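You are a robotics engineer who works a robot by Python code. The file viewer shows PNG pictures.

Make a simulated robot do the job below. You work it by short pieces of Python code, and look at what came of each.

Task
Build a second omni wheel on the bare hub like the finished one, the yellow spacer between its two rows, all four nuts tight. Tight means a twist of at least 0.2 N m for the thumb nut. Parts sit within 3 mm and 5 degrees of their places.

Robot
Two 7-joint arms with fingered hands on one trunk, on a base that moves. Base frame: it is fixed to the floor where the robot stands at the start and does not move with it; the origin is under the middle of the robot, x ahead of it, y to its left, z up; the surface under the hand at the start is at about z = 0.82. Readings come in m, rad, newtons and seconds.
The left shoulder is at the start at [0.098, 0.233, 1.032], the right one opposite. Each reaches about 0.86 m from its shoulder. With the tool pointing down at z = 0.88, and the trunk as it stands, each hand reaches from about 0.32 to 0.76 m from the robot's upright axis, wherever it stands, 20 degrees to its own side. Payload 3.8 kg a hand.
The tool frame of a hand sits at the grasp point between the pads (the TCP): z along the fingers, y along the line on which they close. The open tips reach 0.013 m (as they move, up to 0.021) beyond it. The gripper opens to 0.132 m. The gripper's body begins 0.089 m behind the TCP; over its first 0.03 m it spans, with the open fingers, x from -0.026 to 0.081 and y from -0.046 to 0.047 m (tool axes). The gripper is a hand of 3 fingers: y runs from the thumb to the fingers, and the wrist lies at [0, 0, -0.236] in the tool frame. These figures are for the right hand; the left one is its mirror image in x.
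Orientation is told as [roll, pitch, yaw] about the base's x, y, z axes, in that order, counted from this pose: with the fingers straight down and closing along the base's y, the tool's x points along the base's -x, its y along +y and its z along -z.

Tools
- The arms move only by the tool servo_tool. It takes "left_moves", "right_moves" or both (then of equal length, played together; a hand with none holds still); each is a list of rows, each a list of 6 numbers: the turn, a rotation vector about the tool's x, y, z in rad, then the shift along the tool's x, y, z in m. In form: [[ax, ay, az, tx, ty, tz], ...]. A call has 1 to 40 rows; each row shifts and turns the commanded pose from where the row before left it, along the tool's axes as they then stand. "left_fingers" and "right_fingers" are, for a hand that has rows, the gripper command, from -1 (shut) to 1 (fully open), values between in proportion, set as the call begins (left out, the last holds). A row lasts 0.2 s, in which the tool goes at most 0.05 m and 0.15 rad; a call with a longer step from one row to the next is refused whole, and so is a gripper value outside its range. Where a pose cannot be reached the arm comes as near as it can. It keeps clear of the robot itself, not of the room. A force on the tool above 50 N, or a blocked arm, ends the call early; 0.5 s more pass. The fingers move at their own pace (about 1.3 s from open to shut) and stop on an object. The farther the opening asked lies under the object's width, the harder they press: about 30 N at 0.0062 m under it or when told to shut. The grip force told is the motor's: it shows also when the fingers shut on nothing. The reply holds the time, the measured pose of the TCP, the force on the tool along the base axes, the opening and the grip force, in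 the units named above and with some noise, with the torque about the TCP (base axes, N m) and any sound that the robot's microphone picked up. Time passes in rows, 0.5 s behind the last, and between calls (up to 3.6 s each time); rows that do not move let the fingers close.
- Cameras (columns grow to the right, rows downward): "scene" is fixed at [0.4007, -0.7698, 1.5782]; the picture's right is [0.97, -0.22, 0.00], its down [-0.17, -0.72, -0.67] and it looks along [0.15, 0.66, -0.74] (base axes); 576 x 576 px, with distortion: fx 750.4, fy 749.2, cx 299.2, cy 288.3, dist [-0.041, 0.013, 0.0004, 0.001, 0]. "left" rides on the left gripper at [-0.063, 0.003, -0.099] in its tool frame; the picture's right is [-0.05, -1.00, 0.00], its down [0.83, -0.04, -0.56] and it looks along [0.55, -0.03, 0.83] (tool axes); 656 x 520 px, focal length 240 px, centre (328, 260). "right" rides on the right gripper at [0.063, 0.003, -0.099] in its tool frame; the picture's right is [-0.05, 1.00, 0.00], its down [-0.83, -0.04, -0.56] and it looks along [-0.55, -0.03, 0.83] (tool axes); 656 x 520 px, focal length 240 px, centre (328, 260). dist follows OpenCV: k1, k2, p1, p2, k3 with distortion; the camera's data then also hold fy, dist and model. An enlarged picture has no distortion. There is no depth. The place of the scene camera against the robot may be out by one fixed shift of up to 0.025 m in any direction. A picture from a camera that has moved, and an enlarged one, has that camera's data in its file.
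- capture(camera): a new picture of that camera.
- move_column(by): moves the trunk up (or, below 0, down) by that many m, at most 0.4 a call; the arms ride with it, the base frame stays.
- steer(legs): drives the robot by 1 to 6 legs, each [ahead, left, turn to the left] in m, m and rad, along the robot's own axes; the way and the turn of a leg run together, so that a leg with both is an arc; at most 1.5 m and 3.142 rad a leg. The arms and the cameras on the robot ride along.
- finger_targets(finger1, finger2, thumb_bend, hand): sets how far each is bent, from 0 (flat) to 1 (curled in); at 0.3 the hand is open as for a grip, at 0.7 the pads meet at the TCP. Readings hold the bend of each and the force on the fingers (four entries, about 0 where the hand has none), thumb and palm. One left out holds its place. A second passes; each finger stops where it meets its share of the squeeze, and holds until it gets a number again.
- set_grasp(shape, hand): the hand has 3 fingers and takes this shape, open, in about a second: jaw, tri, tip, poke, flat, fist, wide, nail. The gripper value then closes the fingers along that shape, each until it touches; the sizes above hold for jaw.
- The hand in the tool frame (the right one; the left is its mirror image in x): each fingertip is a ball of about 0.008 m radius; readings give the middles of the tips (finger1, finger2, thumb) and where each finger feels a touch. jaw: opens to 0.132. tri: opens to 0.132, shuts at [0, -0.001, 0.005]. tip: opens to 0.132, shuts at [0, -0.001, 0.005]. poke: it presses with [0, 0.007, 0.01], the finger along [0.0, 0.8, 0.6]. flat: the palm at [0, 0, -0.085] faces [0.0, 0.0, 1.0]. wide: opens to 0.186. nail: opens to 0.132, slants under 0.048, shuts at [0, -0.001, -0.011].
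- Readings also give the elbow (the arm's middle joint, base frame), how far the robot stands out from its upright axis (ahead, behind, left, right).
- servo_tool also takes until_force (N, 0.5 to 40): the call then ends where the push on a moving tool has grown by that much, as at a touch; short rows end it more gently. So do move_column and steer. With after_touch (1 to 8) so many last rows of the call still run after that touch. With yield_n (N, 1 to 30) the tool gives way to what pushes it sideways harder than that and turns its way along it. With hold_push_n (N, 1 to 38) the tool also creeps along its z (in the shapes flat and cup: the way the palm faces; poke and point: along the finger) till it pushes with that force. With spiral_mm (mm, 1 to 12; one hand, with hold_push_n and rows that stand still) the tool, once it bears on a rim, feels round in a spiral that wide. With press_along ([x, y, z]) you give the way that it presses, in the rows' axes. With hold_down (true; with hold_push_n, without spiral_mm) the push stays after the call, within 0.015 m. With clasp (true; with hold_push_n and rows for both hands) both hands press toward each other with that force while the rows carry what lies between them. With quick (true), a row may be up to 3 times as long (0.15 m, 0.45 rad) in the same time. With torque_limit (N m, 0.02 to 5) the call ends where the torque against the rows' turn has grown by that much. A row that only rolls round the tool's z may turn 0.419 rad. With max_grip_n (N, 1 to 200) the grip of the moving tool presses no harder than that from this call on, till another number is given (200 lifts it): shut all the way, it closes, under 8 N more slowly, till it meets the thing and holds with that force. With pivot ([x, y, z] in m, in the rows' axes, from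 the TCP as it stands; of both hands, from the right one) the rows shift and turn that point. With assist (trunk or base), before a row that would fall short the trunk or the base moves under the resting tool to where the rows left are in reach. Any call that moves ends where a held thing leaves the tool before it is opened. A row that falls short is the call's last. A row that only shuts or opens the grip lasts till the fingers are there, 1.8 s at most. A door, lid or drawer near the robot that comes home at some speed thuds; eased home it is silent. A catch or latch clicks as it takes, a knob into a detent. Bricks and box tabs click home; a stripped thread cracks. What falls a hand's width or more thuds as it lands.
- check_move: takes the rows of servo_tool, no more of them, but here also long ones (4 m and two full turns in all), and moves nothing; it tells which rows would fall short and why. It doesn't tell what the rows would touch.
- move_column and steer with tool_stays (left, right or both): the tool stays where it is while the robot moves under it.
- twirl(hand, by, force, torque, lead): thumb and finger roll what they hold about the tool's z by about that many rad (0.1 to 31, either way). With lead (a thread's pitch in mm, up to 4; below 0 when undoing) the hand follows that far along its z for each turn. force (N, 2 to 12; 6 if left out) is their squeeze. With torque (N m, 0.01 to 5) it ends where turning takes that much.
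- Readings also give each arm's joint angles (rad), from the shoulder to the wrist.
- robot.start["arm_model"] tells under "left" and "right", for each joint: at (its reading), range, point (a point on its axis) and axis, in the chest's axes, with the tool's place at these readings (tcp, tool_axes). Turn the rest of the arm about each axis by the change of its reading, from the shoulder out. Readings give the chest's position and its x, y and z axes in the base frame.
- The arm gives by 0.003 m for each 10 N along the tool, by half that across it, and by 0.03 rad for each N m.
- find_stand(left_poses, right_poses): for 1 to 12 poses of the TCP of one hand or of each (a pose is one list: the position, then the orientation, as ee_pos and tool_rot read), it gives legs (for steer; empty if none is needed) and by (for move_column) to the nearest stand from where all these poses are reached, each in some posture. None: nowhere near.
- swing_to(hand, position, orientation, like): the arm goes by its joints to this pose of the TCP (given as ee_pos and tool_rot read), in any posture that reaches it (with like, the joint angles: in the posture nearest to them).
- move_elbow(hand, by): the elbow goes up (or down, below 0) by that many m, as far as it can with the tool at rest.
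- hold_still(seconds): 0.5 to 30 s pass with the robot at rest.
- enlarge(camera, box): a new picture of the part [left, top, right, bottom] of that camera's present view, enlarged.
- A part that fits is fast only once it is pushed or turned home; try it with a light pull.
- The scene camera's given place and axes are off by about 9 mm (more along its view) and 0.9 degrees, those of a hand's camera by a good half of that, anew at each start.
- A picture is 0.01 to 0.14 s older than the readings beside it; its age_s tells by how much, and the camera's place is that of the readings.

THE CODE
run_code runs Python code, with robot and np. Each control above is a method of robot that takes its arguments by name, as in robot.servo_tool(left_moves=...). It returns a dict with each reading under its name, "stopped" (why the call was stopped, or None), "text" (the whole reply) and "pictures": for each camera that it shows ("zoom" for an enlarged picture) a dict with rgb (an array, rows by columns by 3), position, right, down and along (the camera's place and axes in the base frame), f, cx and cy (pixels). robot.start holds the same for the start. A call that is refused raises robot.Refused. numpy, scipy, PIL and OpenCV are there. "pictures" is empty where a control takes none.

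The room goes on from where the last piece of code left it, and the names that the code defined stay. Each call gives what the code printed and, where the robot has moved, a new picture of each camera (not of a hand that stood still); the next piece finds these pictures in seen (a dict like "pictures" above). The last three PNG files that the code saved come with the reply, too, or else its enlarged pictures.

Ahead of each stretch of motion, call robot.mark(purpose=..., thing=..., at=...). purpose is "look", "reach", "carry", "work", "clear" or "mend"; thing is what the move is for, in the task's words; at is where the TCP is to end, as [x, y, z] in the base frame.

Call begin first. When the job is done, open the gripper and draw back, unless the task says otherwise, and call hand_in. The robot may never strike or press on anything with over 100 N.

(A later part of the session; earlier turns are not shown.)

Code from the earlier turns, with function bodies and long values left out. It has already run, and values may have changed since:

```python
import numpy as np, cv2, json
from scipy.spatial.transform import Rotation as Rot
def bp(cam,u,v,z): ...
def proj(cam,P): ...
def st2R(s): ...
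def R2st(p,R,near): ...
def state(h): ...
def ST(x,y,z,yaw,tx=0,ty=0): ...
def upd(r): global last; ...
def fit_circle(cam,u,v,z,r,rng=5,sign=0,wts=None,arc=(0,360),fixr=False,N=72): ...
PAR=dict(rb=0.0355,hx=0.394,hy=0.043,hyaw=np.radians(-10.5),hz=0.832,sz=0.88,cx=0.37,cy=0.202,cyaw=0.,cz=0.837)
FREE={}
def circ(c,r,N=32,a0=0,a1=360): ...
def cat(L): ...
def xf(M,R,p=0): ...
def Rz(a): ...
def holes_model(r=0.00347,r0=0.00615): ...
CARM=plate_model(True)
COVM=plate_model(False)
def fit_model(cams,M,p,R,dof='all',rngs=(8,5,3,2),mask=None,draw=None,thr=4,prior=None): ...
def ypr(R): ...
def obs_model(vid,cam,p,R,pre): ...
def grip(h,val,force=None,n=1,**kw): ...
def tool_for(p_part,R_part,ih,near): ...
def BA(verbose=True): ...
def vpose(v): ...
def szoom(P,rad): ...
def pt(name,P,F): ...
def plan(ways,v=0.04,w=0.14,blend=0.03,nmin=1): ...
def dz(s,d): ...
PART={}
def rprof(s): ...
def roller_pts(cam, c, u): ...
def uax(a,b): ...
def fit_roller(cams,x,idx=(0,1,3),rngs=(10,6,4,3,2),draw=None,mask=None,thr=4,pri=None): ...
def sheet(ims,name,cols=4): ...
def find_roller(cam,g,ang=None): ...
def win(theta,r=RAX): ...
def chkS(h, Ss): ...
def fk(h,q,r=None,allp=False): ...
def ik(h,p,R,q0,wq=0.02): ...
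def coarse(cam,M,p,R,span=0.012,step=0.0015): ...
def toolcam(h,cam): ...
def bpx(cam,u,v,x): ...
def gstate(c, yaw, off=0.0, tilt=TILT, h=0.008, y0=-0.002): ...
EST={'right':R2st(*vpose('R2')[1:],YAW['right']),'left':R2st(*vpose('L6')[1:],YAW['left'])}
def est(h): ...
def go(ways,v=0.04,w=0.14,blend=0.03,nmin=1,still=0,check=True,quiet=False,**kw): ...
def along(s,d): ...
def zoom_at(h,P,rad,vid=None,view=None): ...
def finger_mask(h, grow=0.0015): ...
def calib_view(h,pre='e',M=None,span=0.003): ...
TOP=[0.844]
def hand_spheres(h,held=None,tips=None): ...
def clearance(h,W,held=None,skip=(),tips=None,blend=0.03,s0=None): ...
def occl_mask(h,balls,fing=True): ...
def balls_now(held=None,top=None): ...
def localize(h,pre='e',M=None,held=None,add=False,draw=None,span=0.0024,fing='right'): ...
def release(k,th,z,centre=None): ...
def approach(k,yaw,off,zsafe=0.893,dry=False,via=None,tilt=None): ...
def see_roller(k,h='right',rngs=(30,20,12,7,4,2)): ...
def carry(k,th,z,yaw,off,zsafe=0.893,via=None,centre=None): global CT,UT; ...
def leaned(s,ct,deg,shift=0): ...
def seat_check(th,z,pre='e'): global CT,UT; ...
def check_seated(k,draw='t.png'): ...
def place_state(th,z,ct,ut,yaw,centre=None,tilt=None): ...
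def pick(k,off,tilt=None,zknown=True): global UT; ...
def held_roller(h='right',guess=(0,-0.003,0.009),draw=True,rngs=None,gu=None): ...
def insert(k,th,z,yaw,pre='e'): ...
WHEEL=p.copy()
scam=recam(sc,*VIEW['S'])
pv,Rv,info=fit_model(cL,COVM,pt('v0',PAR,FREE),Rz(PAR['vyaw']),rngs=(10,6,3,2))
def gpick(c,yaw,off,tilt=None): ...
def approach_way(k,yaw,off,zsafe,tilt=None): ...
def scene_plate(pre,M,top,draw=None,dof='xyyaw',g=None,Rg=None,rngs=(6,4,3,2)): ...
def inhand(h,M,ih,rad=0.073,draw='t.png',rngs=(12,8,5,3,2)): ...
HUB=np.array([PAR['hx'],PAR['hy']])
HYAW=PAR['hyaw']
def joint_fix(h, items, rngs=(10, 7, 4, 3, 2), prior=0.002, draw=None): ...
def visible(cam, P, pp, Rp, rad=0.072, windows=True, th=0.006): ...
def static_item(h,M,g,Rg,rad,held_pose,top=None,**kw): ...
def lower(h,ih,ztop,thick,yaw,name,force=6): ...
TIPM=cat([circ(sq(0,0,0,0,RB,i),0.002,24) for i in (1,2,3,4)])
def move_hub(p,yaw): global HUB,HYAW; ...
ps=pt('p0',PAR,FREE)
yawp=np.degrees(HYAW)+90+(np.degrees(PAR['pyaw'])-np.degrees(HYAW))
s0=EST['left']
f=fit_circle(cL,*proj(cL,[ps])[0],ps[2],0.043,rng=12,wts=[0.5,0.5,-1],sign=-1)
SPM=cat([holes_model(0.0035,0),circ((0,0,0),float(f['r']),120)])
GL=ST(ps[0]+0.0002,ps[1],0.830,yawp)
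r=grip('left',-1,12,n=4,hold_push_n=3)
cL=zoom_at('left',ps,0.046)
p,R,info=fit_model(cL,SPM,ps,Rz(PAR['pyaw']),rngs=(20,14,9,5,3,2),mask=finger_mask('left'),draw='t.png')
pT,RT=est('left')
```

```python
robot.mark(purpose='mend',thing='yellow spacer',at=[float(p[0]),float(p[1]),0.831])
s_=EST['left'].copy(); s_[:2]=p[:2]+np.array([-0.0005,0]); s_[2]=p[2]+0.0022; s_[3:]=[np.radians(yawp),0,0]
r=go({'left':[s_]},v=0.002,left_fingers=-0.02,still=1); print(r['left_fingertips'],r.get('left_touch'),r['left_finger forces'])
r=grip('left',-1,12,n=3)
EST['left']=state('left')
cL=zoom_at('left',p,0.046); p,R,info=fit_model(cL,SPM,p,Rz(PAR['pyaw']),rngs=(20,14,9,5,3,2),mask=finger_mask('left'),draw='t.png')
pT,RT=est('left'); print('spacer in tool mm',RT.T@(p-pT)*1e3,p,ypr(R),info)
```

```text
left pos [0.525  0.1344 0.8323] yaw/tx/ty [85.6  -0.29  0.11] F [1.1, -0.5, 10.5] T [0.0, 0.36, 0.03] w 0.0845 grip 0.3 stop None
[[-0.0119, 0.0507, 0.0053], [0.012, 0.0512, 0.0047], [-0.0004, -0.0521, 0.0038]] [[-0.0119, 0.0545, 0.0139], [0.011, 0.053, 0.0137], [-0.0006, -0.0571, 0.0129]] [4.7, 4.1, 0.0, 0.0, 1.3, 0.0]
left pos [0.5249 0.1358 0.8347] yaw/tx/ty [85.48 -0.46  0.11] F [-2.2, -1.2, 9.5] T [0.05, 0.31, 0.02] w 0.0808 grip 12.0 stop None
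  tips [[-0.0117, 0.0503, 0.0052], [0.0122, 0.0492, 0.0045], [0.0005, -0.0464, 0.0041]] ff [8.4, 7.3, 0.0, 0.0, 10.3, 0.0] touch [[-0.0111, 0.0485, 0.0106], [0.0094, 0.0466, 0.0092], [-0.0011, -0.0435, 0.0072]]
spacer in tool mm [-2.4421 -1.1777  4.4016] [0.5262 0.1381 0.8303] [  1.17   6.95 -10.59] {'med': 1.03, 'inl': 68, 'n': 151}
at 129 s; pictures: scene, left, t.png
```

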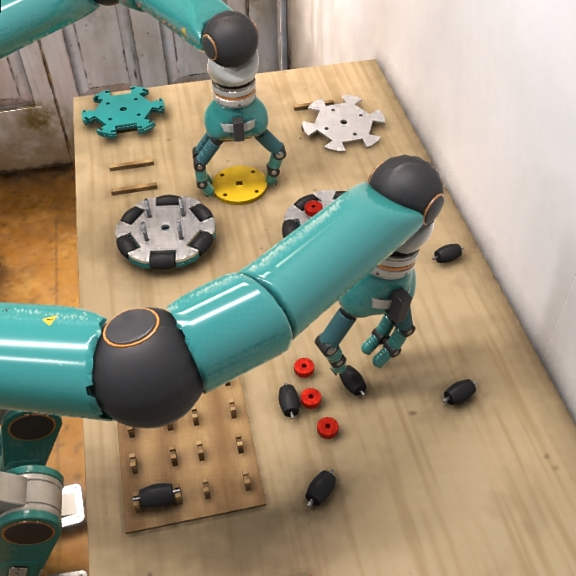

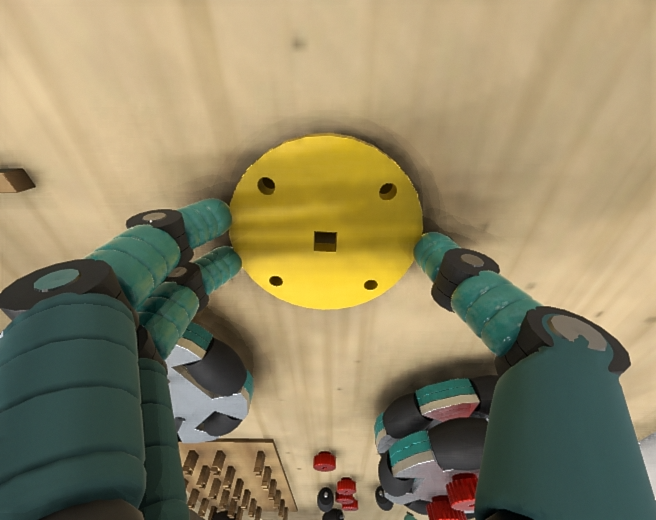

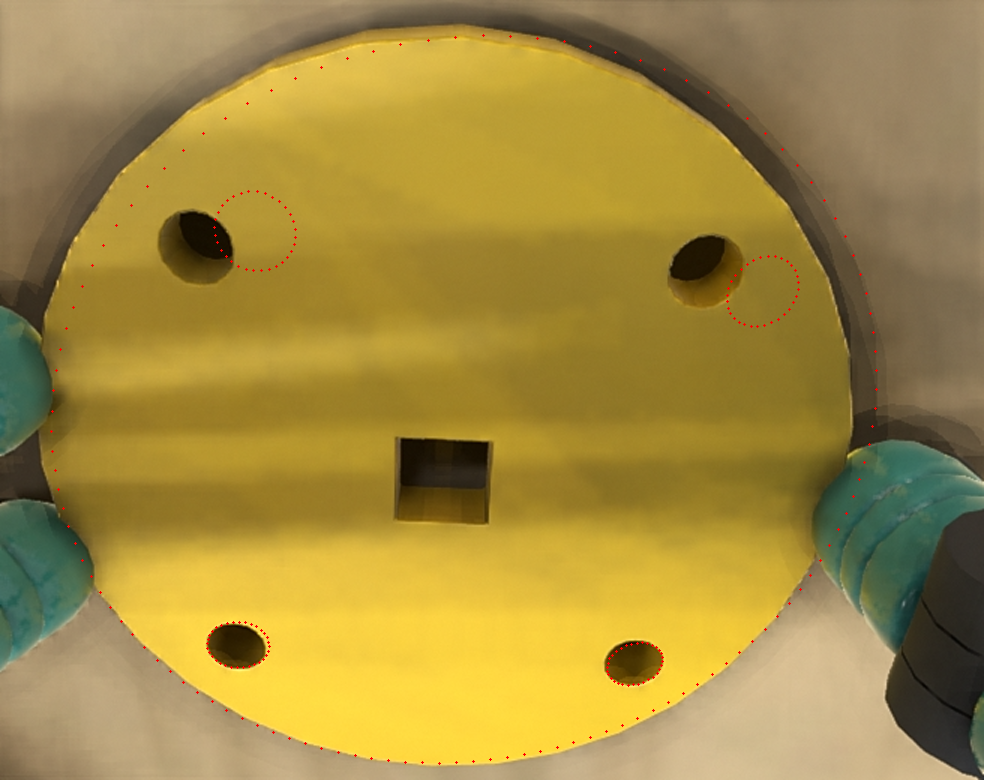

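```python
g=coarse(cL,SPM,np.array([p[0],p[1],0.828]),Rz(PAR['pyaw']),0.006,0.0006)
p,R,info=fit_model(cL,SPM,g,Rz(PAR['pyaw']),dof='xyzyaw',rngs=(8,5,3),mask=finger_mask('left'))
p,R,info=fit_model(cL,SPM,p,R,rngs=(3,2),mask=finger_mask('left'))
pT,RT=est('left'); print('spacer in tool mm',RT.T@(p-pT)*1e3,p,ypr(R),info)
IH=(RT.T@(p-pT),RT.T@R)
robot.mark(purpose='carry',thing='yellow spacer',at=[float(HUB[0]),float(HUB[1]),0.863])
r=go({'left':[dz(EST['left'],0.015)]},v=0.008,max_grip_n=7); print(r['time'],r['left_fingertips'],r.get('left_touch'),r['left_finger forces'])
IH=inhand('left',SPM,IH,rad=0.046)
```

```text
spacer in tool mm [-1.7173  2.4655  5.8758] [0.5225 0.1377 0.8288] [ 0.16  0.03 -4.33] {'med': 0.3, 'inl': 183, 'n': 228}
left pos [0.5265 0.1371 0.8442] yaw/tx/ty [85.49  0.06  0.06] F [0.2, 0.0, -0.3] T [0.03, 0.03, 0.02] w 0.0798 grip 6.7 stop None
129.8 [[-0.0124, 0.0489, 0.0054], [0.0123, 0.0486, 0.0048], [0.0008, -0.0479, 0.0042]] [[-0.0093, 0.0435, 0.0055], [0.0094, 0.0423, 0.0064], [-0.0009, -0.042, 0.0071]] [3.5, 2.9, 0.0, 0.1, 5.8, 0.1]
part [0.5255 0.139  0.8377] [ 0.16  0.59 -4.36] {'med': 0.36, 'inl': 188, 'n': 228} in tool mm [-1.8207  1.1143  6.475 ]
at 130 s; pictures: scene, left, t.png
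```

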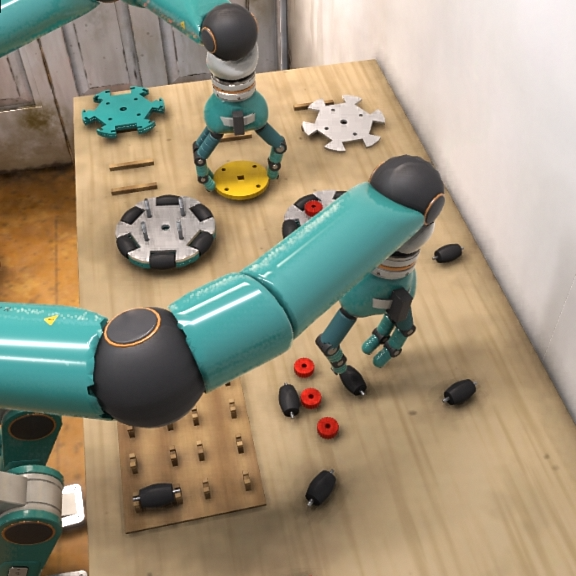

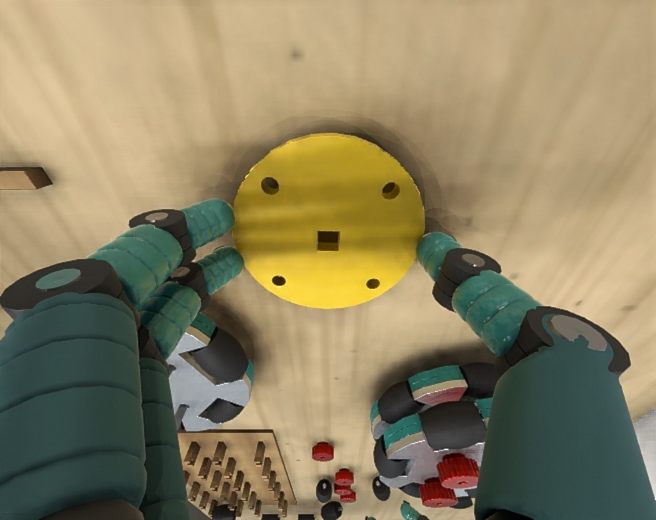

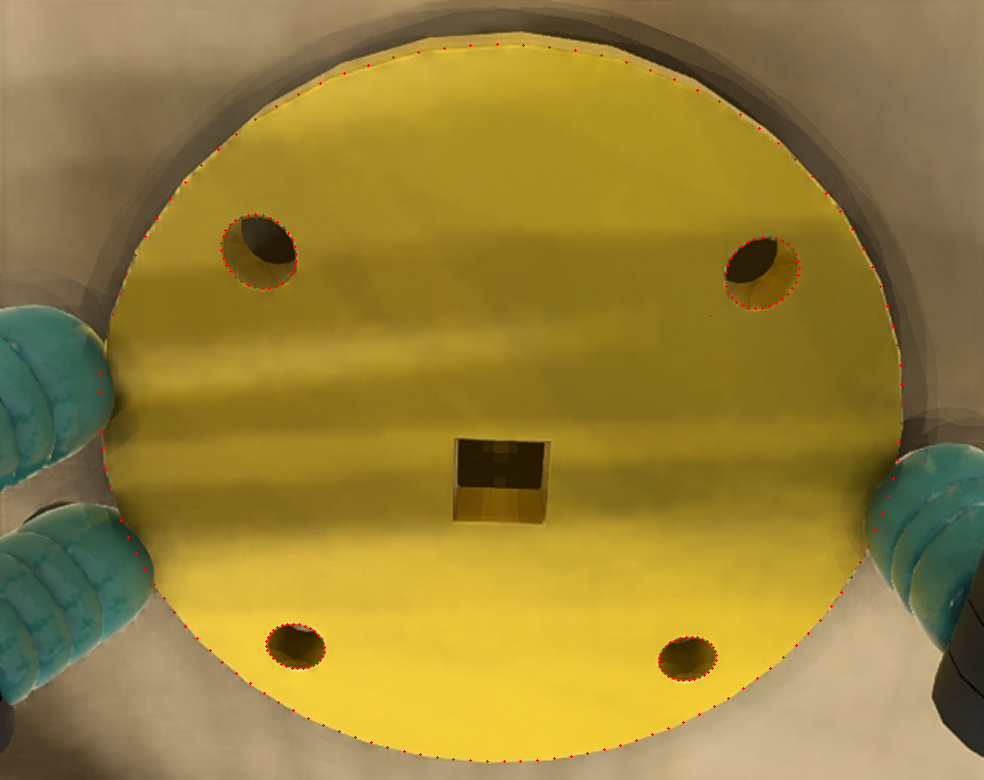

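```python
z0=IH[0].copy(); R0i=IH[1].copy()
r=upd(robot.hold_still(seconds=0.5)); print(r['time'],r['left_fingertips'],r.get('left_touch'),r['left_finger forces'])
IH=inhand('left',SPM,IH,rad=0.046,rngs=(5,3,2)); print('creep mm',(IH[0]-z0)*1e3,np.degrees(Rot.from_matrix(IH[1]@R0i.T).as_rotvec()))
```

```text
130.3 [[-0.0124, 0.0489, 0.0054], [0.0123, 0.0486, 0.0048], [0.0008, -0.0479, 0.0042]] [[-0.0097, 0.0422, 0.0069], [0.0098, 0.0425, 0.0057], [-0.0015, -0.042, 0.007]] [3.3, 2.8, 0.0, 0.0, 5.8, 0.0]
part [0.5255 0.139  0.8377] [ 0.18  0.57 -4.31] {'med': 0.37, 'inl': 181, 'n': 229} in tool mm [-1.804   1.1318  6.4979]
creep mm [0.0167 0.0175 0.0229] [ 0.0244 -0.0123 -0.0463]
at 130 s; pictures: scene, t.png
```

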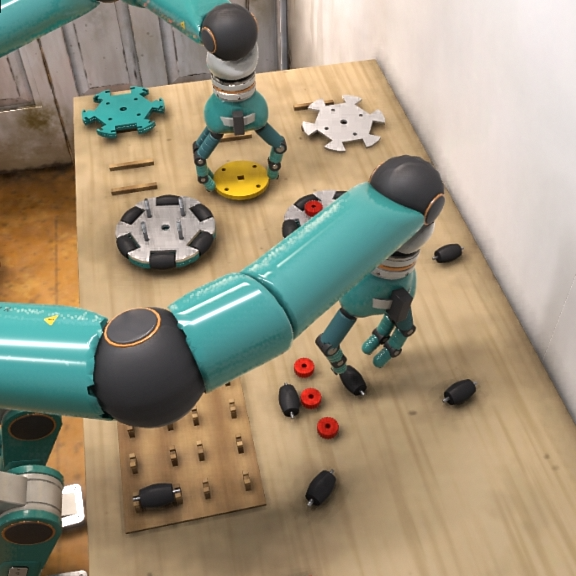

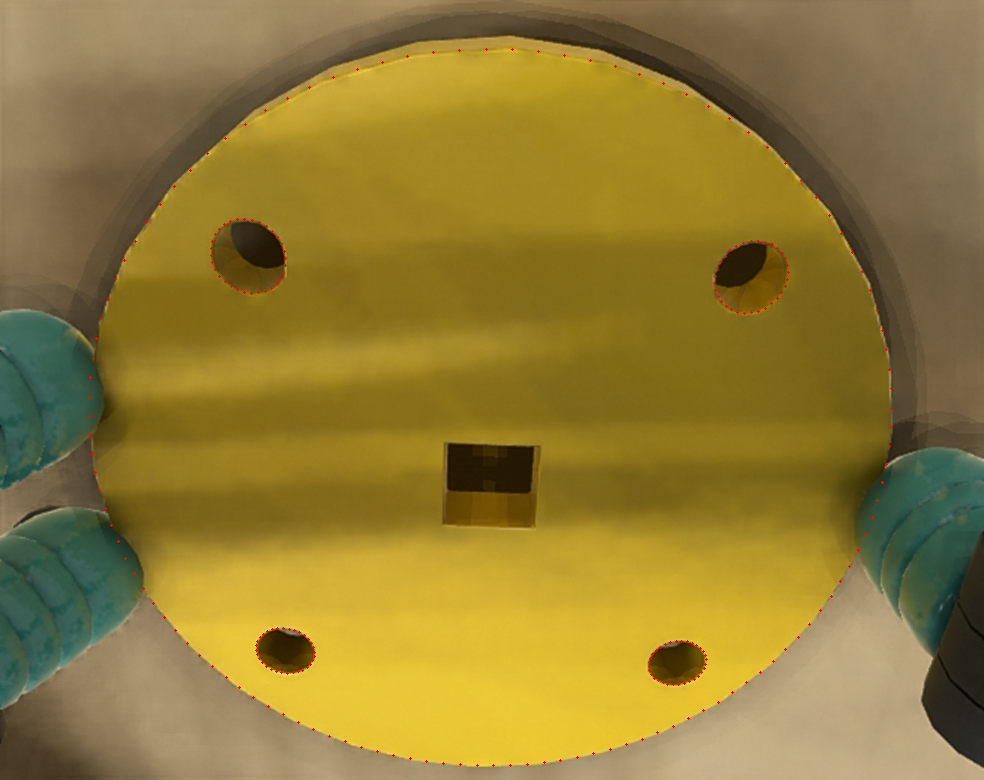

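```python
tgt=tool_for(np.array([*HUB,0.8965]),Rz(HYAW),IH,EST['left'][3]); print(tgt)
up=EST['left'].copy(); up[2]=0.912; mid=tgt.copy(); mid[2]=0.912
r=go({'left':[up,mid,tgt]},v=0.025,blend=0.02); print(r['left_fingertips'],r.get('left_touch'))
IH=inhand('left',SPM,IH,rad=0.046,draw=None)
p,R=est('left'); hp=(p+R@IH[0],R@IH[1])
it=[(szoom(hp[0],0.05),*xf(SPM,hp[1],hp[0]),1),
    static_item('left',COVM,pt('f0',PAR,FREE),Rz(PAR['fyaw']),0.07,hp,top=0.849,rad_=None) if False else None]
cam=zoom_at('left',pt('f0',PAR,FREE),0.07); P,T=xf(COVM,Rz(PAR['fyaw']),pt('f0',PAR,FREE))
ok=occl_mask('left',balls_now(None,0.849))(cam,None,P)&visible(cam,P,*hp,rad=0.044,windows=False,th=0.008)
it[1]=(cam,P[ok],T[ok],-1)
d=joint_fix('left',it,draw='t.png')
p,R=est('left'); print('spacer vs hub mm',((p+R@IH[0])[:2]-HUB)*1e3,(p+R@IH[0])[2],ypr(R@IH[1]),np.degrees(HYAW))
```

```text
[0.4022 0.0403 0.903  1.3875 0.0082 0.0043]
left pos [0.4025 0.0388 0.9045] yaw/tx/ty [79.24  0.4   0.4 ] F [0.8, 0.1, -1.3] T [0.03, -0.02, 0.0] w 0.0798 grip 7.5 stop None
[[-0.0124, 0.0489, 0.0054], [0.0123, 0.0486, 0.0048], [0.0008, -0.0479, 0.0042]] [[-0.0098, 0.0436, 0.0066], [0.0098, 0.0416, 0.0054], [-0.0018, -0.0416, 0.0071]]
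part [0.4016 0.0415 0.8968] [ -0.17   0.06 -10.45] {'med': 0.33, 'inl': 180, 'n': 229} in tool mm [-1.6764  1.1174  6.757 ]
hand off by mm [ 0.61 -0.2  -0.27] yaw -0.11 [(242, 0.28), (112, 0.35)]
spacer vs hub mm [ 0.7254 -0.9367] 0.8965661732268071 [ -0.17   0.06 -10.56] -10.3
at 133 s; pictures: scene, left, t.png
```

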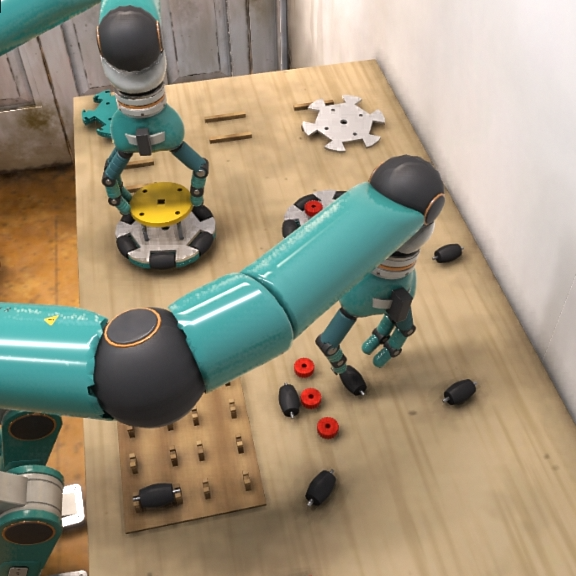

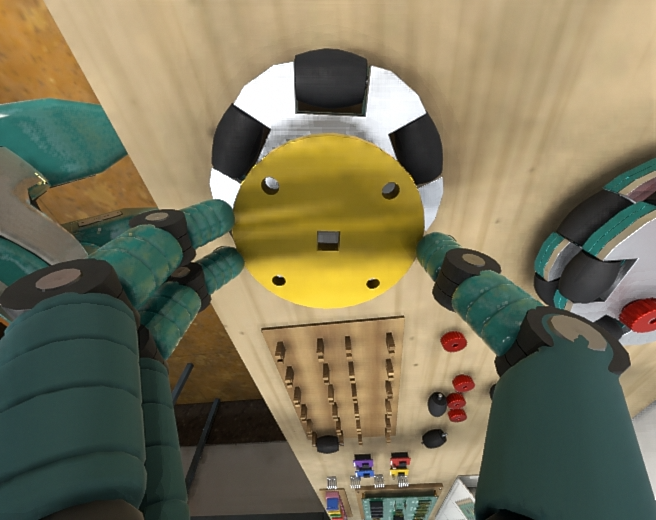

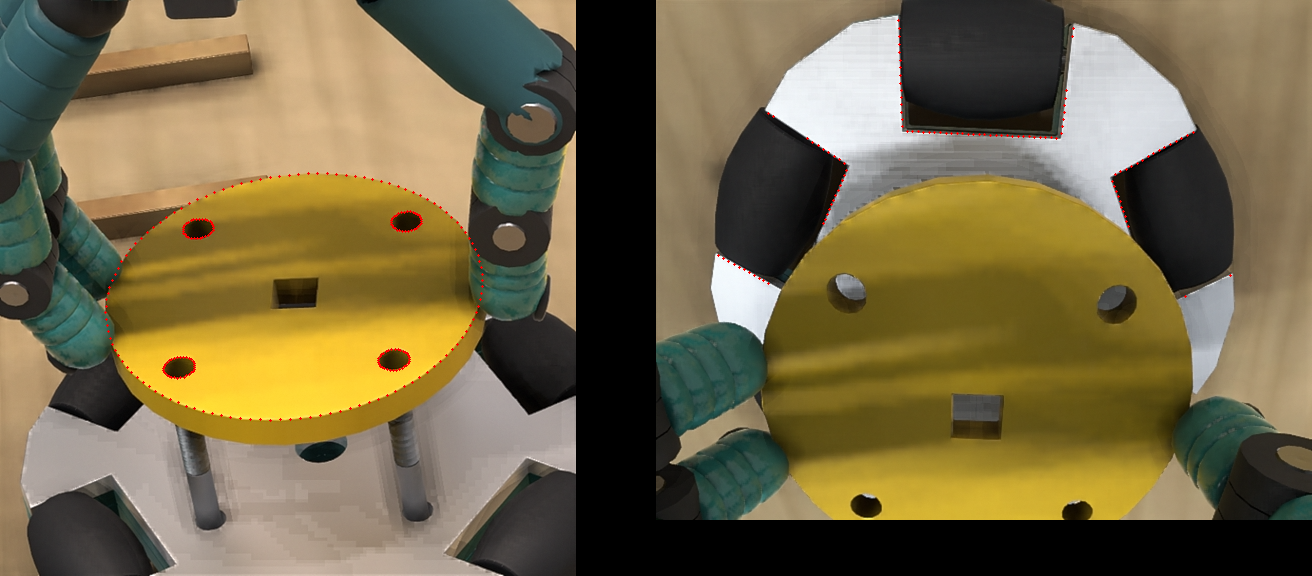

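```python
lower('left',IH,0.8602,0.008,HYAW,'yellow spacer',force=4)
IH=inhand('left',SPM,IH,rad=0.046,draw='t.png')
```

```text
left pos [0.4034 0.0406 0.8637] yaw/tx/ty [79.7   0.34 -0.06] F [-1.2, -0.6, 0.3] T [0.02, 0.0, -0.02] w 0.0798 grip 7.0 stop None
part top now [0.4019 0.0423 0.8577] want 0.8602 [[-0.0124, 0.0489, 0.0054], [0.0123, 0.0486, 0.0048], [0.0008, -0.0479, 0.0042]] [[-0.0101, 0.0429, 0.0064], [0.0098, 0.0424, 0.0066], [-0.001, -0.0416, 0.0069]]
part [0.4019 0.0424 0.8575] [ -0.14   0.39 -10.24] {'med': 0.38, 'inl': 138, 'n': 195} in tool mm [-1.6924  1.1139  6.9795]
at 136 s; pictures: scene, left, t.png
```

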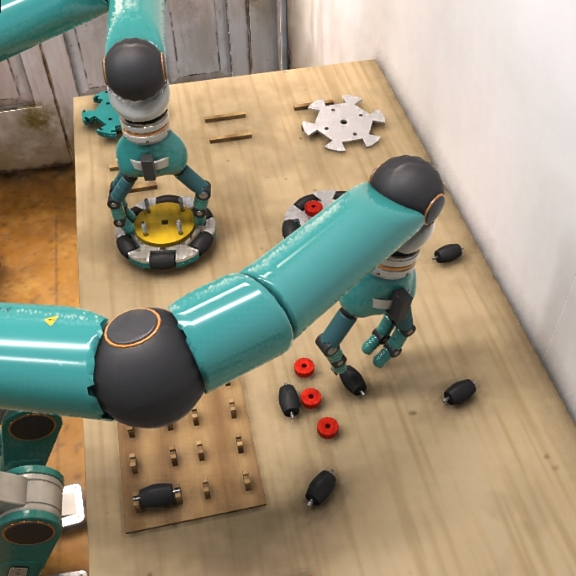

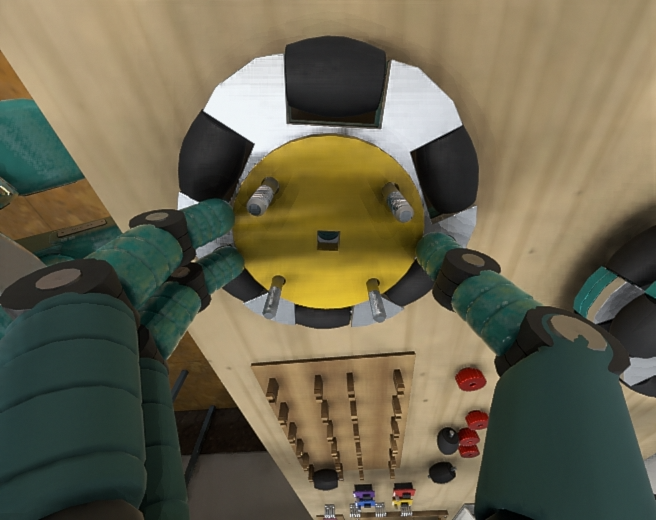

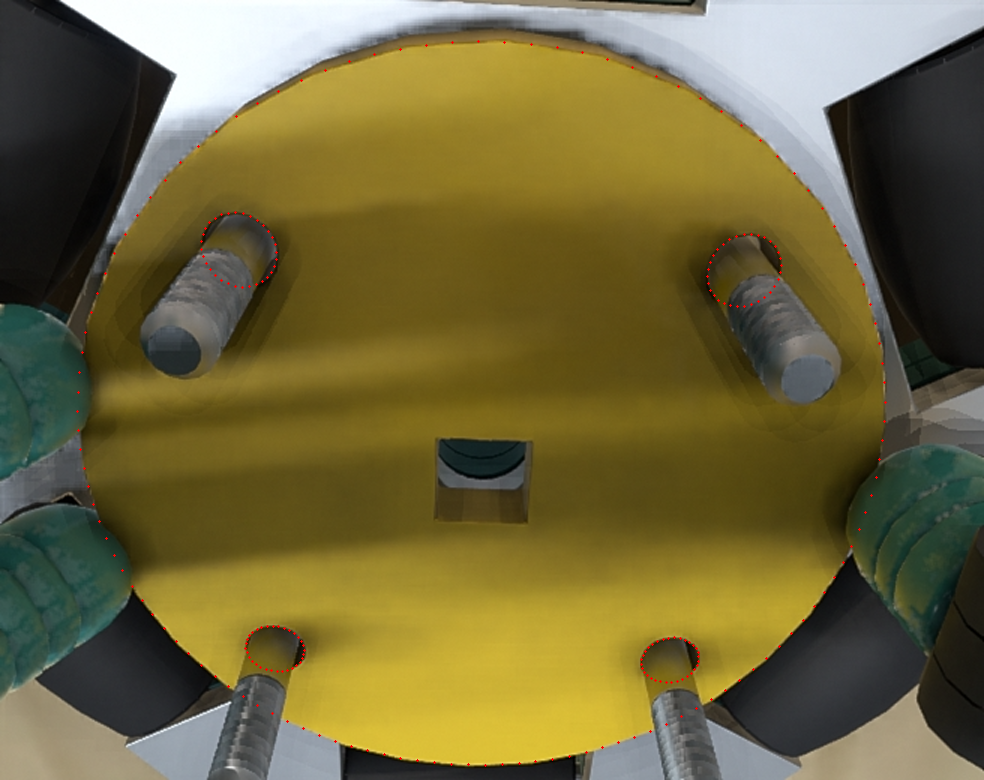

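```python
robot.mark(purpose='clear',thing='yellow spacer',at=list(dz(EST['left'],0.02)[:3]))
r=grip('left',-0.03)
TOP[0]=0.857
g2=bp(scam,*proj(scam,[[0.3643,0.3688,0.8365]])[0],0.838); print(g2)
GL=ST(g2[0],g2[1],0.8372,30.9)
robot.mark(purpose='reach',thing='second teal carrier plate',at=list(GL[:3]))
s0=EST['left']
r=go({'left':[ST(s0[0],s0[1],0.912,80),ST(g2[0],g2[1],0.912,30.9),ST(g2[0],g2[1],0.882,30.9)]},blend=0.025,left_fingers=0.66)
cL=zoom_at('left',g2,0.075); Rg=Rz(np.radians(0.9))
p,R,info=fit_model(cL,CARM,coarse(cL,CARM,g2,Rg,0.004,0.0008),Rg,mask=finger_mask('left'),draw='t.png'); print(p,ypr(R),info)
cS=szoom([*HUB,0.865],0.075)
ps,Rs,info=fit_model(cS,TIPM,[*HUB,PAR['sz']],Rz(HYAW),dof='xyyaw',rngs=(6,4,3,2)); print('studs',ps,ypr(Rs),info,HUB)
p_,R_,info=fit_model(cS,SPM,[*HUB,0.857],Rz(HYAW),dof='xyyaw',rngs=(6,4,3,2),draw='u.png'); print('spacer',p_,ypr(R_),info)
```

```text
left pos [0.4036 0.0406 0.864 ] yaw/tx/ty [79.81  0.34 -0.  ] F [1.5, -0.3, 0.6] T [0.02, 0.04, 0.01] w 0.0895 grip 0.2 stop None
  tips [[-0.0122, 0.0529, 0.0055], [0.0121, 0.0537, 0.0056], [-0.0001, -0.0529, 0.0038]] ff [0.4, 1.2, 0.0, 0.1, 0.0, 0.0] touch [[-0.0159, 0.0566, 0.0142], [0.0158, 0.0559, 0.0141], None]
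[0.3644 0.3665 0.838 ]
left pos [0.3631 0.3673 0.8813] yaw/tx/ty [31.05 -0.06 -0.17] F [0.4, -0.6, 0.1] T [0.01, 0.01, 0.01] w 0.1552 grip 0.0 stop None
[0.3649 0.3669 0.8376] [ 0.11 -0.27  0.72] {'med': 0.21, 'inl': 540, 'n': 576}
studs [0.4013 0.0425 0.8811] [  0.     0.   -10.24] {'med': 0.25, 'inl': 84, 'n': 93} [0.4014 0.0423]
spacer [0.4017 0.0427 0.857 ] [ 0.    0.   -9.99] {'med': 0.3, 'inl': 188, 'n': 217}
at 140 s; pictures: scene, left, t.png, u.png
```

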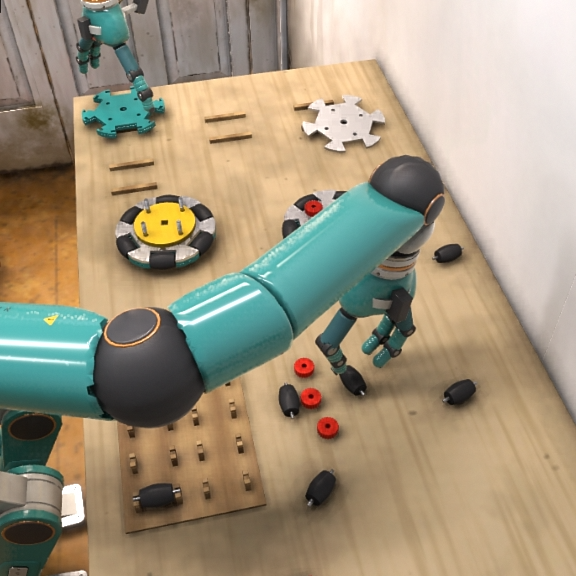

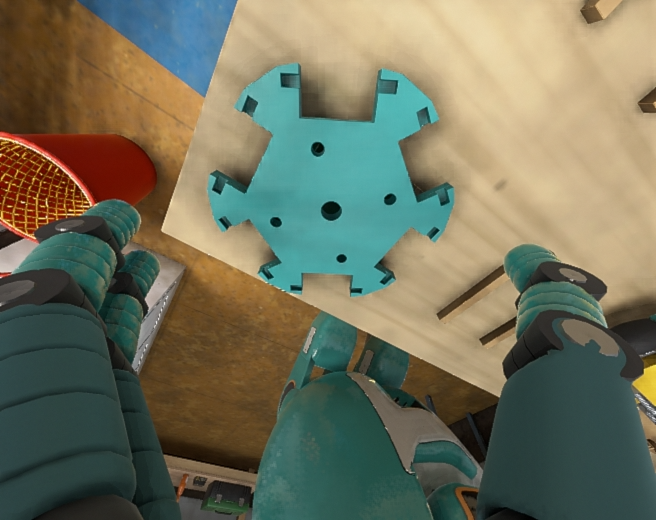

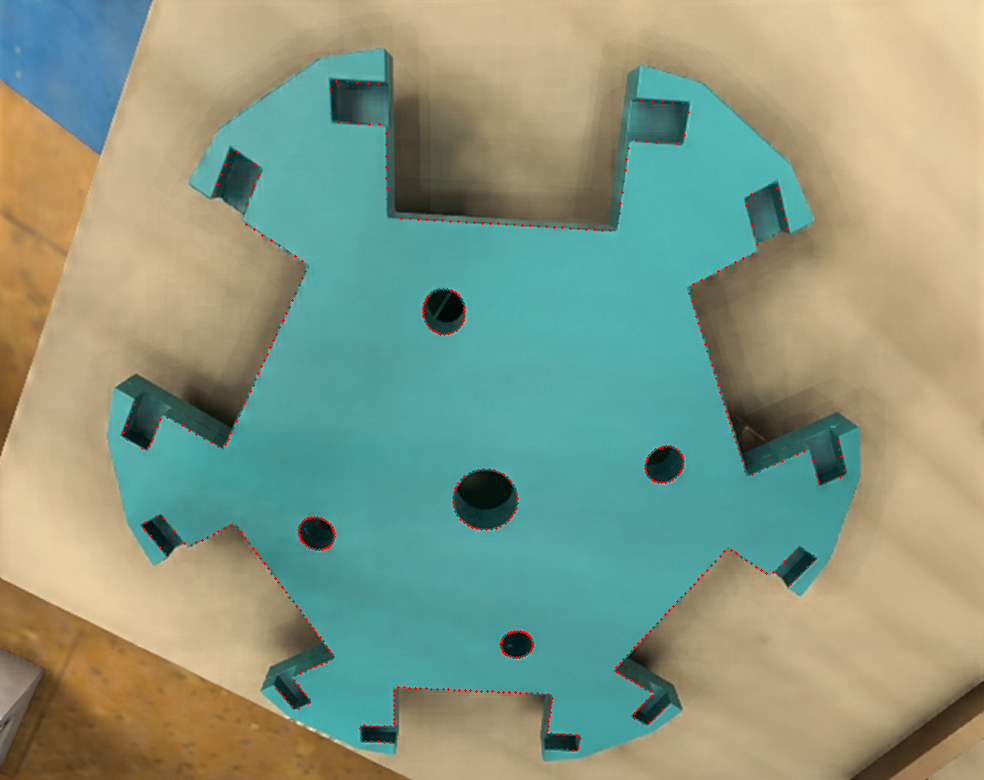

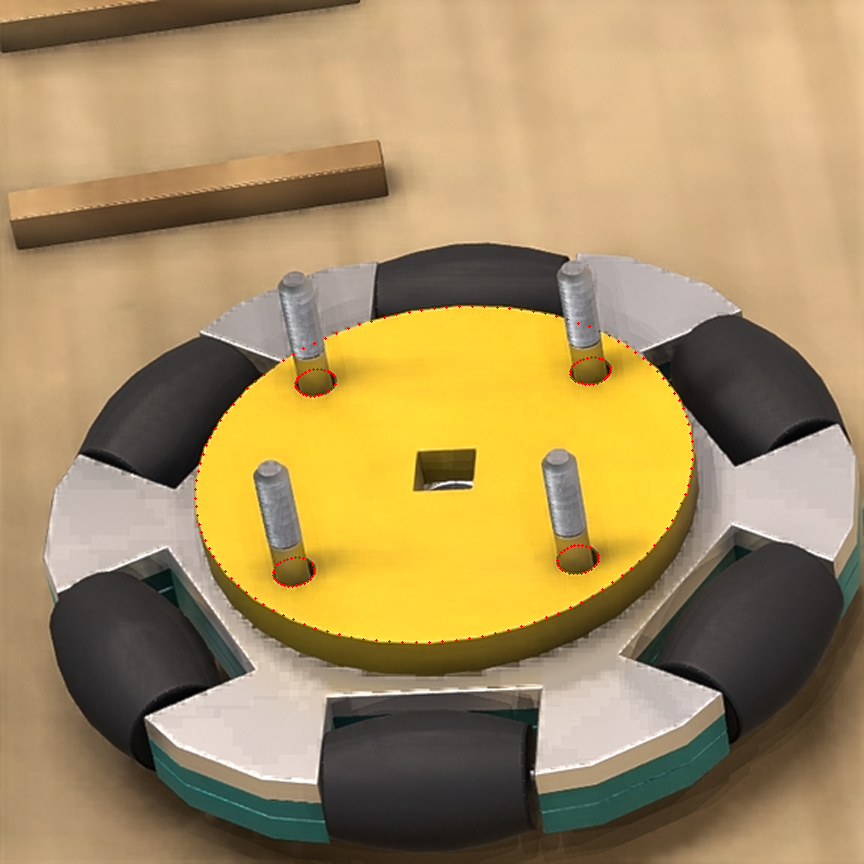

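```python
move_hub(np.array([0.4014,0.0424]),np.radians(-10.27))
yv=ypr(R)[2]; GL=ST(p[0],p[1],p[2]-0.0015,30+yv); GL[:3]-=st2R(GL)@np.array([0,0.0004,0])
pc,Rc=p,Rz(np.radians(yv))
r=go({'left':[dz(GL,0.015),GL]},v=0.015,blend=0.01)
r=grip('left',-1,15,n=2)
pT,RT=est('left')
IH=inhand('left',CARM,(RT.T@(pc-pT),RT.T@Rc),draw=None)
Y2=HYAW+np.pi/2
tgt=tool_for(np.array([*HUB,0.899]),Rz(Y2),IH,np.radians(110)); print(tgt)
assert IH[0][2]<0.0012
robot.mark(purpose='carry',thing='second teal carrier plate',at=list(tgt[:3]))
up=EST['left'].copy(); up[2]=0.91; mid=tgt.copy(); mid[2]=0.91
r=go({'left':[up,mid,tgt]},v=0.035,blend=0.025); print(r['left_fingertips'],r.get('left_touch'))
IH=inhand('left',CARM,IH,draw=None)
p,R=est('left'); hp=(p+R@IH[0],R@IH[1])
cam=zoom_at('left',pt('f0',PAR,FREE),0.07); P,T=xf(COVM,Rz(PAR['fyaw']),pt('f0',PAR,FREE))
ok=occl_mask('left',balls_now(None,0.849))(cam,None,P)&visible(cam,P,*hp,th=0.010)&visible(cam,P,np.array([*HUB,0.857]),np.eye(3),rad=0.044,windows=False,th=0.008)
it=[(szoom(hp[0],0.075),*xf(CARM,hp[1],hp[0]),1),(cam,P[ok],T[ok],-1)]
cam2=zoom_at('left',WHEEL,0.06); P,T=xf(COVM,Rz(np.radians(27.0)),WHEEL)
d=joint_fix('left',it,draw='t.png')
p,R=est('left'); print('carrier vs hub mm',((p+R@IH[0])[:2]-HUB)*1e3,(p+R@IH[0])[2],ypr(R@IH[1]),np.degrees(Y2))
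```

```text
left pos [0.3657 0.3663 0.8362] yaw/tx/ty [30.6   0.   -0.06] F [0.8, -0.6, 0.2] T [-0.02, 0.0, -0.01] w 0.1552 grip 0.0 stop None
left pos [0.3672 0.3663 0.8376] yaw/tx/ty [30.6   0.11 -0.06] F [-0.1, -0.3, 1.9] T [-0.08, -0.04, -0.02] w 0.1293 grip 14.3 stop None
  tips [[-0.0124, 0.0741, 0.0054], [0.0123, 0.0751, 0.0042], [-0.0002, -0.0768, 0.0019]] ff [6.0, 6.8, 0.1, 0.1, 12.8, 0.1] touch [[-0.0101, 0.0682, 0.0003], [0.0101, 0.069, -0.0011], [0.0002, -0.0709, -0.0014]]
part [0.3643 0.3654 0.8365] [ 0.06 -0.08  0.87] {'med': 0.24, 'inl': 517, 'n': 561} in tool mm [ 1.3746 -0.3364 -0.3549]
[0.4006 0.0436 0.8986 1.911  0.0002 0.001 ]
left pos [0.4007 0.0427 0.8981] yaw/tx/ty [109.61   0.    -0.11] F [-0.1, 0.1, -1.5] T [0.01, 0.01, 0.0] w 0.1301 grip 14.9 stop None
[[-0.0124, 0.0741, 0.0054], [0.0123, 0.0751, 0.0042], [0.0009, -0.0772, 0.0029]] [[-0.0098, 0.0684, -0.0001], [0.0118, 0.0692, 0.0005], [0.0001, -0.071, 0.0013]]
part [0.4016 0.0421 0.8973] [ 0.92 -0.48 79.91] {'med': 0.28, 'inl': 494, 'n': 558} in tool mm [ 1.4146 -0.4806  1.0821]
hand off by mm [0.42 0.59 0.75] yaw 0.08 [(547, 0.52), (48, 0.38)]
carrier vs hub mm [0.6064 0.2527] 0.8980880217075471 [ 0.92 -0.48 79.99] 79.73
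at 146 s; pictures: scene, left, t.png
```

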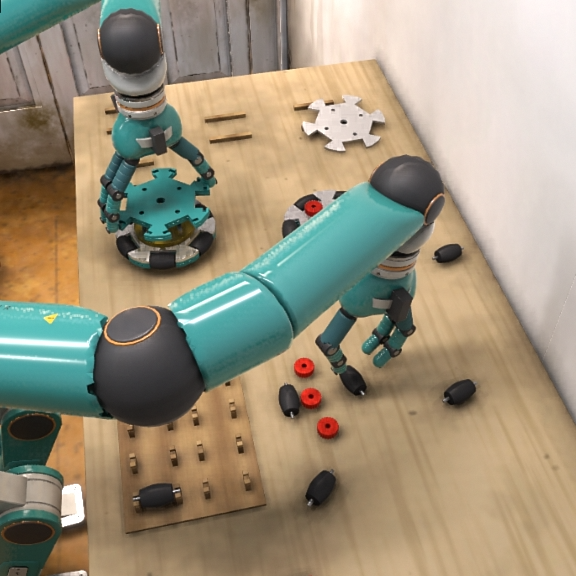

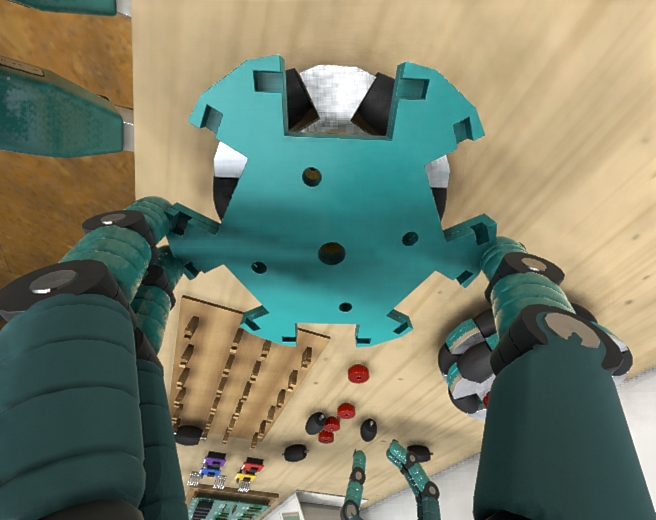

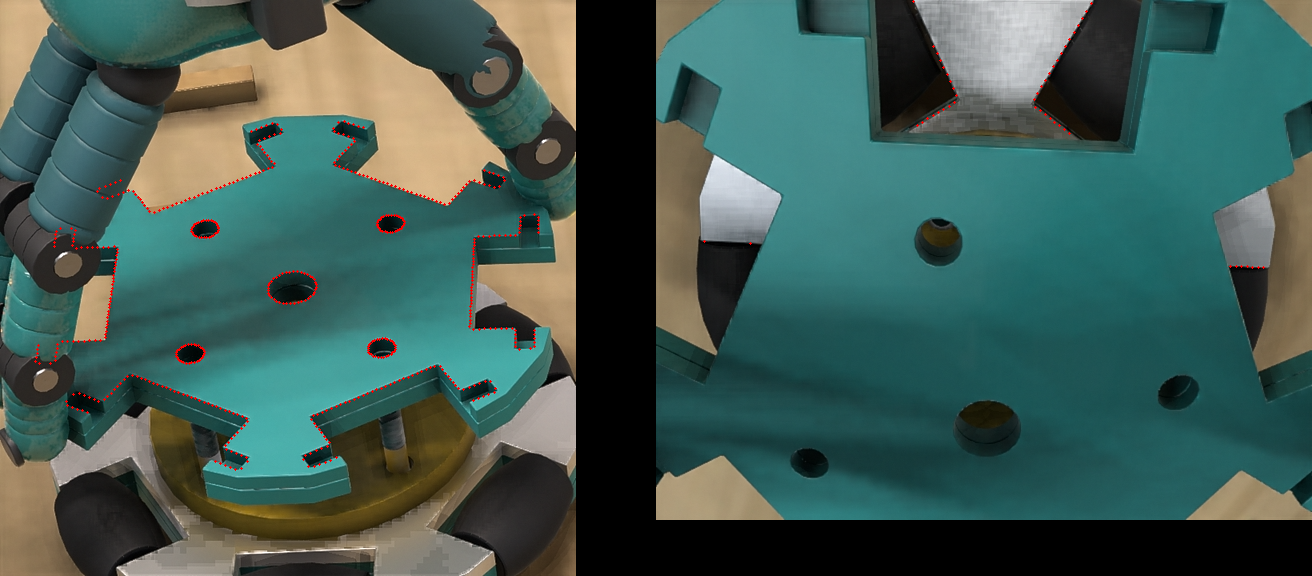

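```python
lower('left',IH,0.867,0.010,Y2,'second teal carrier plate',force=5)
IH=inhand('left',CARM,IH,draw='t.png')
```

```text
left pos [0.4005 0.0442 0.8672] yaw/tx/ty [108.98   0.57   0.74] F [-0.2, -0.1, 2.9] T [0.01, -0.02, -0.02] w 0.1302 grip 15.2 stop None
part top now [0.4014 0.0426 0.8655] want 0.867 [[-0.0124, 0.0741, 0.0054], [0.0123, 0.0751, 0.0042], [0.0009, -0.0772, 0.0029]] [[-0.0103, 0.0678, -0.0002], [0.0112, 0.069, 0.001], [0.0005, -0.0711, 0.0001]]
part [0.4014 0.0426 0.8658] [-0.03 -0.05 79.47] {'med': 0.38, 'inl': 388, 'n': 549} in tool mm [ 1.4808 -0.4992  0.7655]
at 149 s; pictures: scene, left, t.png
```

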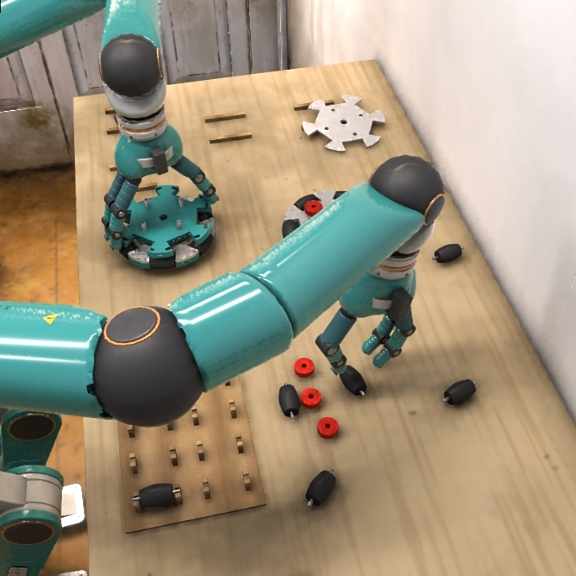

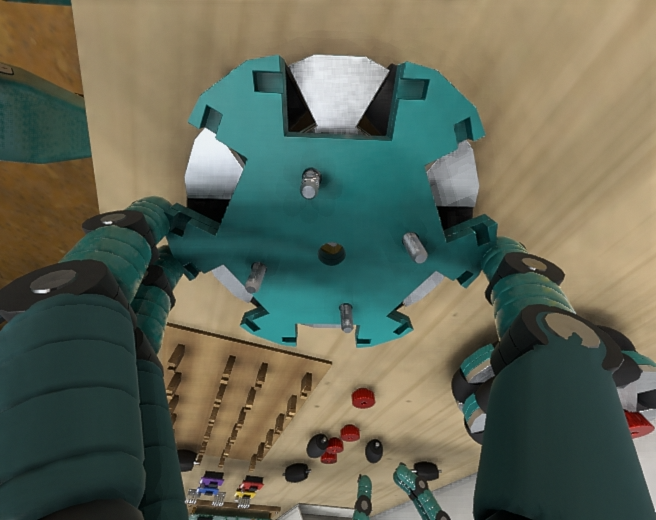

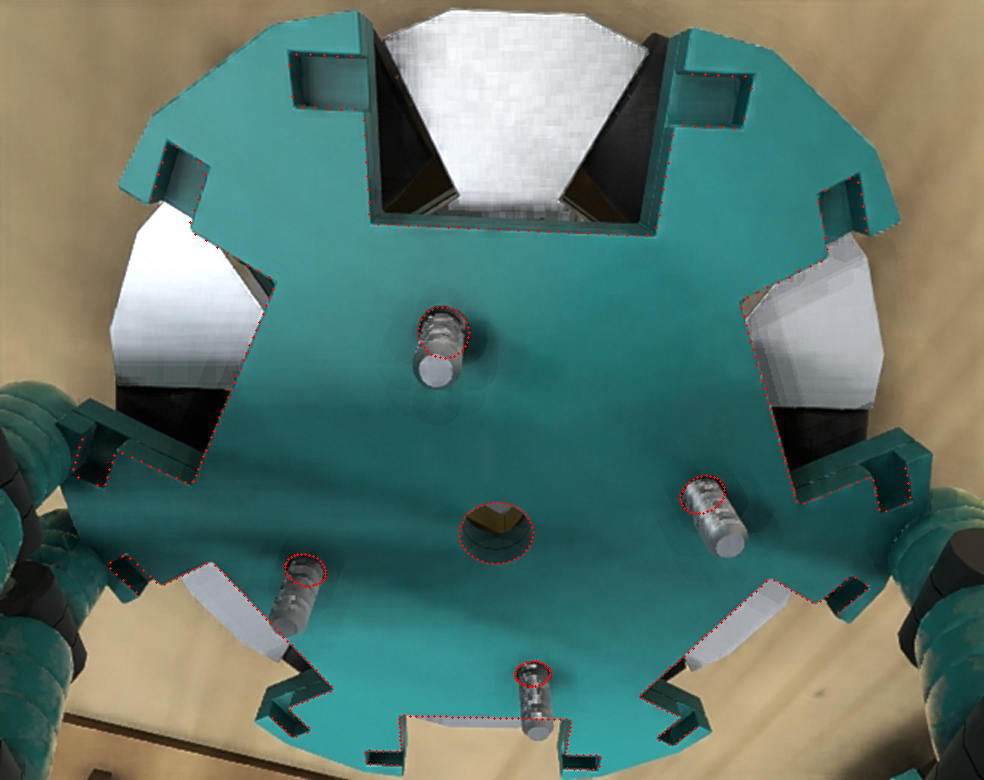

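```python
robot.mark(purpose='clear',thing='second teal carrier plate',at=list(EST['left'][:3]))
r=grip('left',0.68)
TOP[0]=0.867
c2=PART['cov2'][0]
robot.mark(purpose='reach',thing='second silver cover plate',at=[float(c2[0]),float(c2[1]),0.832])
s0=EST['left']
r=go({'left':[ST(s0[0],s0[1],0.915,109),ST(c2[0],c2[1],0.915,91.8),ST(c2[0],c2[1],0.88,91.8)]},blend=0.03)
PAR.update(gx=HUB[0],gy=HUB[1],gz=0.867,gyaw=Y2)
p,R=scene_plate('g',CARM,0.867,draw='u.png'); PAR.update(gx=p[0],gy=p[1],gyaw=np.radians(ypr(R)[2]))
cS=szoom([*HUB,0.875],0.04); ps,Rs,info=fit_model(cS,TIPM,[*HUB,PAR['sz']],Rz(HYAW),dof='xyyaw',rngs=(6,4,3,2)); print('studs',ps,ypr(Rs),info,HUB)
cL=zoom_at('left',c2,0.085); R2_=PART['cov2'][1]
pv,Rv,info=fit_model(cL,COVM,coarse(cL,COVM,c2,R2_,0.005,0.001),R2_,mask=finger_mask('left'),draw='t.png'); print(pv,ypr(Rv),Rv[:,2],info)
```

```text
left pos [0.3992 0.0442 0.8646] yaw/tx/ty [109.04   0.4    0.74] F [0.6, 0.5, -0.2] T [-0.01, 0.0, 0.02] w 0.1598 grip 0.0 stop None
  tips [[-0.012, 0.0862, -0.0014], [0.0122, 0.0858, -0.0026], [-0.0005, -0.0872, -0.0041]] ff [0.1, 0.0, 0.0, 0.0, 0.0, 0.1] touch None
Traceback (most recent call last):
  File "code76", line 8, in <module>
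    r=go({'left':[ST(s0[0],s0[1],0.915,109),ST(c2[0],c2[1],0.915,91.8),ST(c2[0],c2[1],0.88,91.8)]},blend=0.03)
  File "code33", line 11, in go
    if not c['text'].startswith('every row is in reach'): raise RuntimeError(c['text'])
                                                          ^^^^^^^^^^^^^^^^^^^^^^^^^^^^^
RuntimeError: left hand would fall short: row 12 (row 12: the arm is stretched; short by 0.007 m and 0.0 rad; no clear posture reaches the last pose from here; it does with the base 0.1 m ahead and 0.0 to the left; it does with the tool turned by [0.0, -0.262, 0.0] rad about the base axes; with assist the robot looks for a place from which the rows are in reach)
left fingertips at the last pose, as now bent (base frame): [[0.635, 0.258, 0.88], [0.636, 0.234, 0.881], [0.808, 0.252, 0.882]]
at 150 s; pictures: scene, left
```

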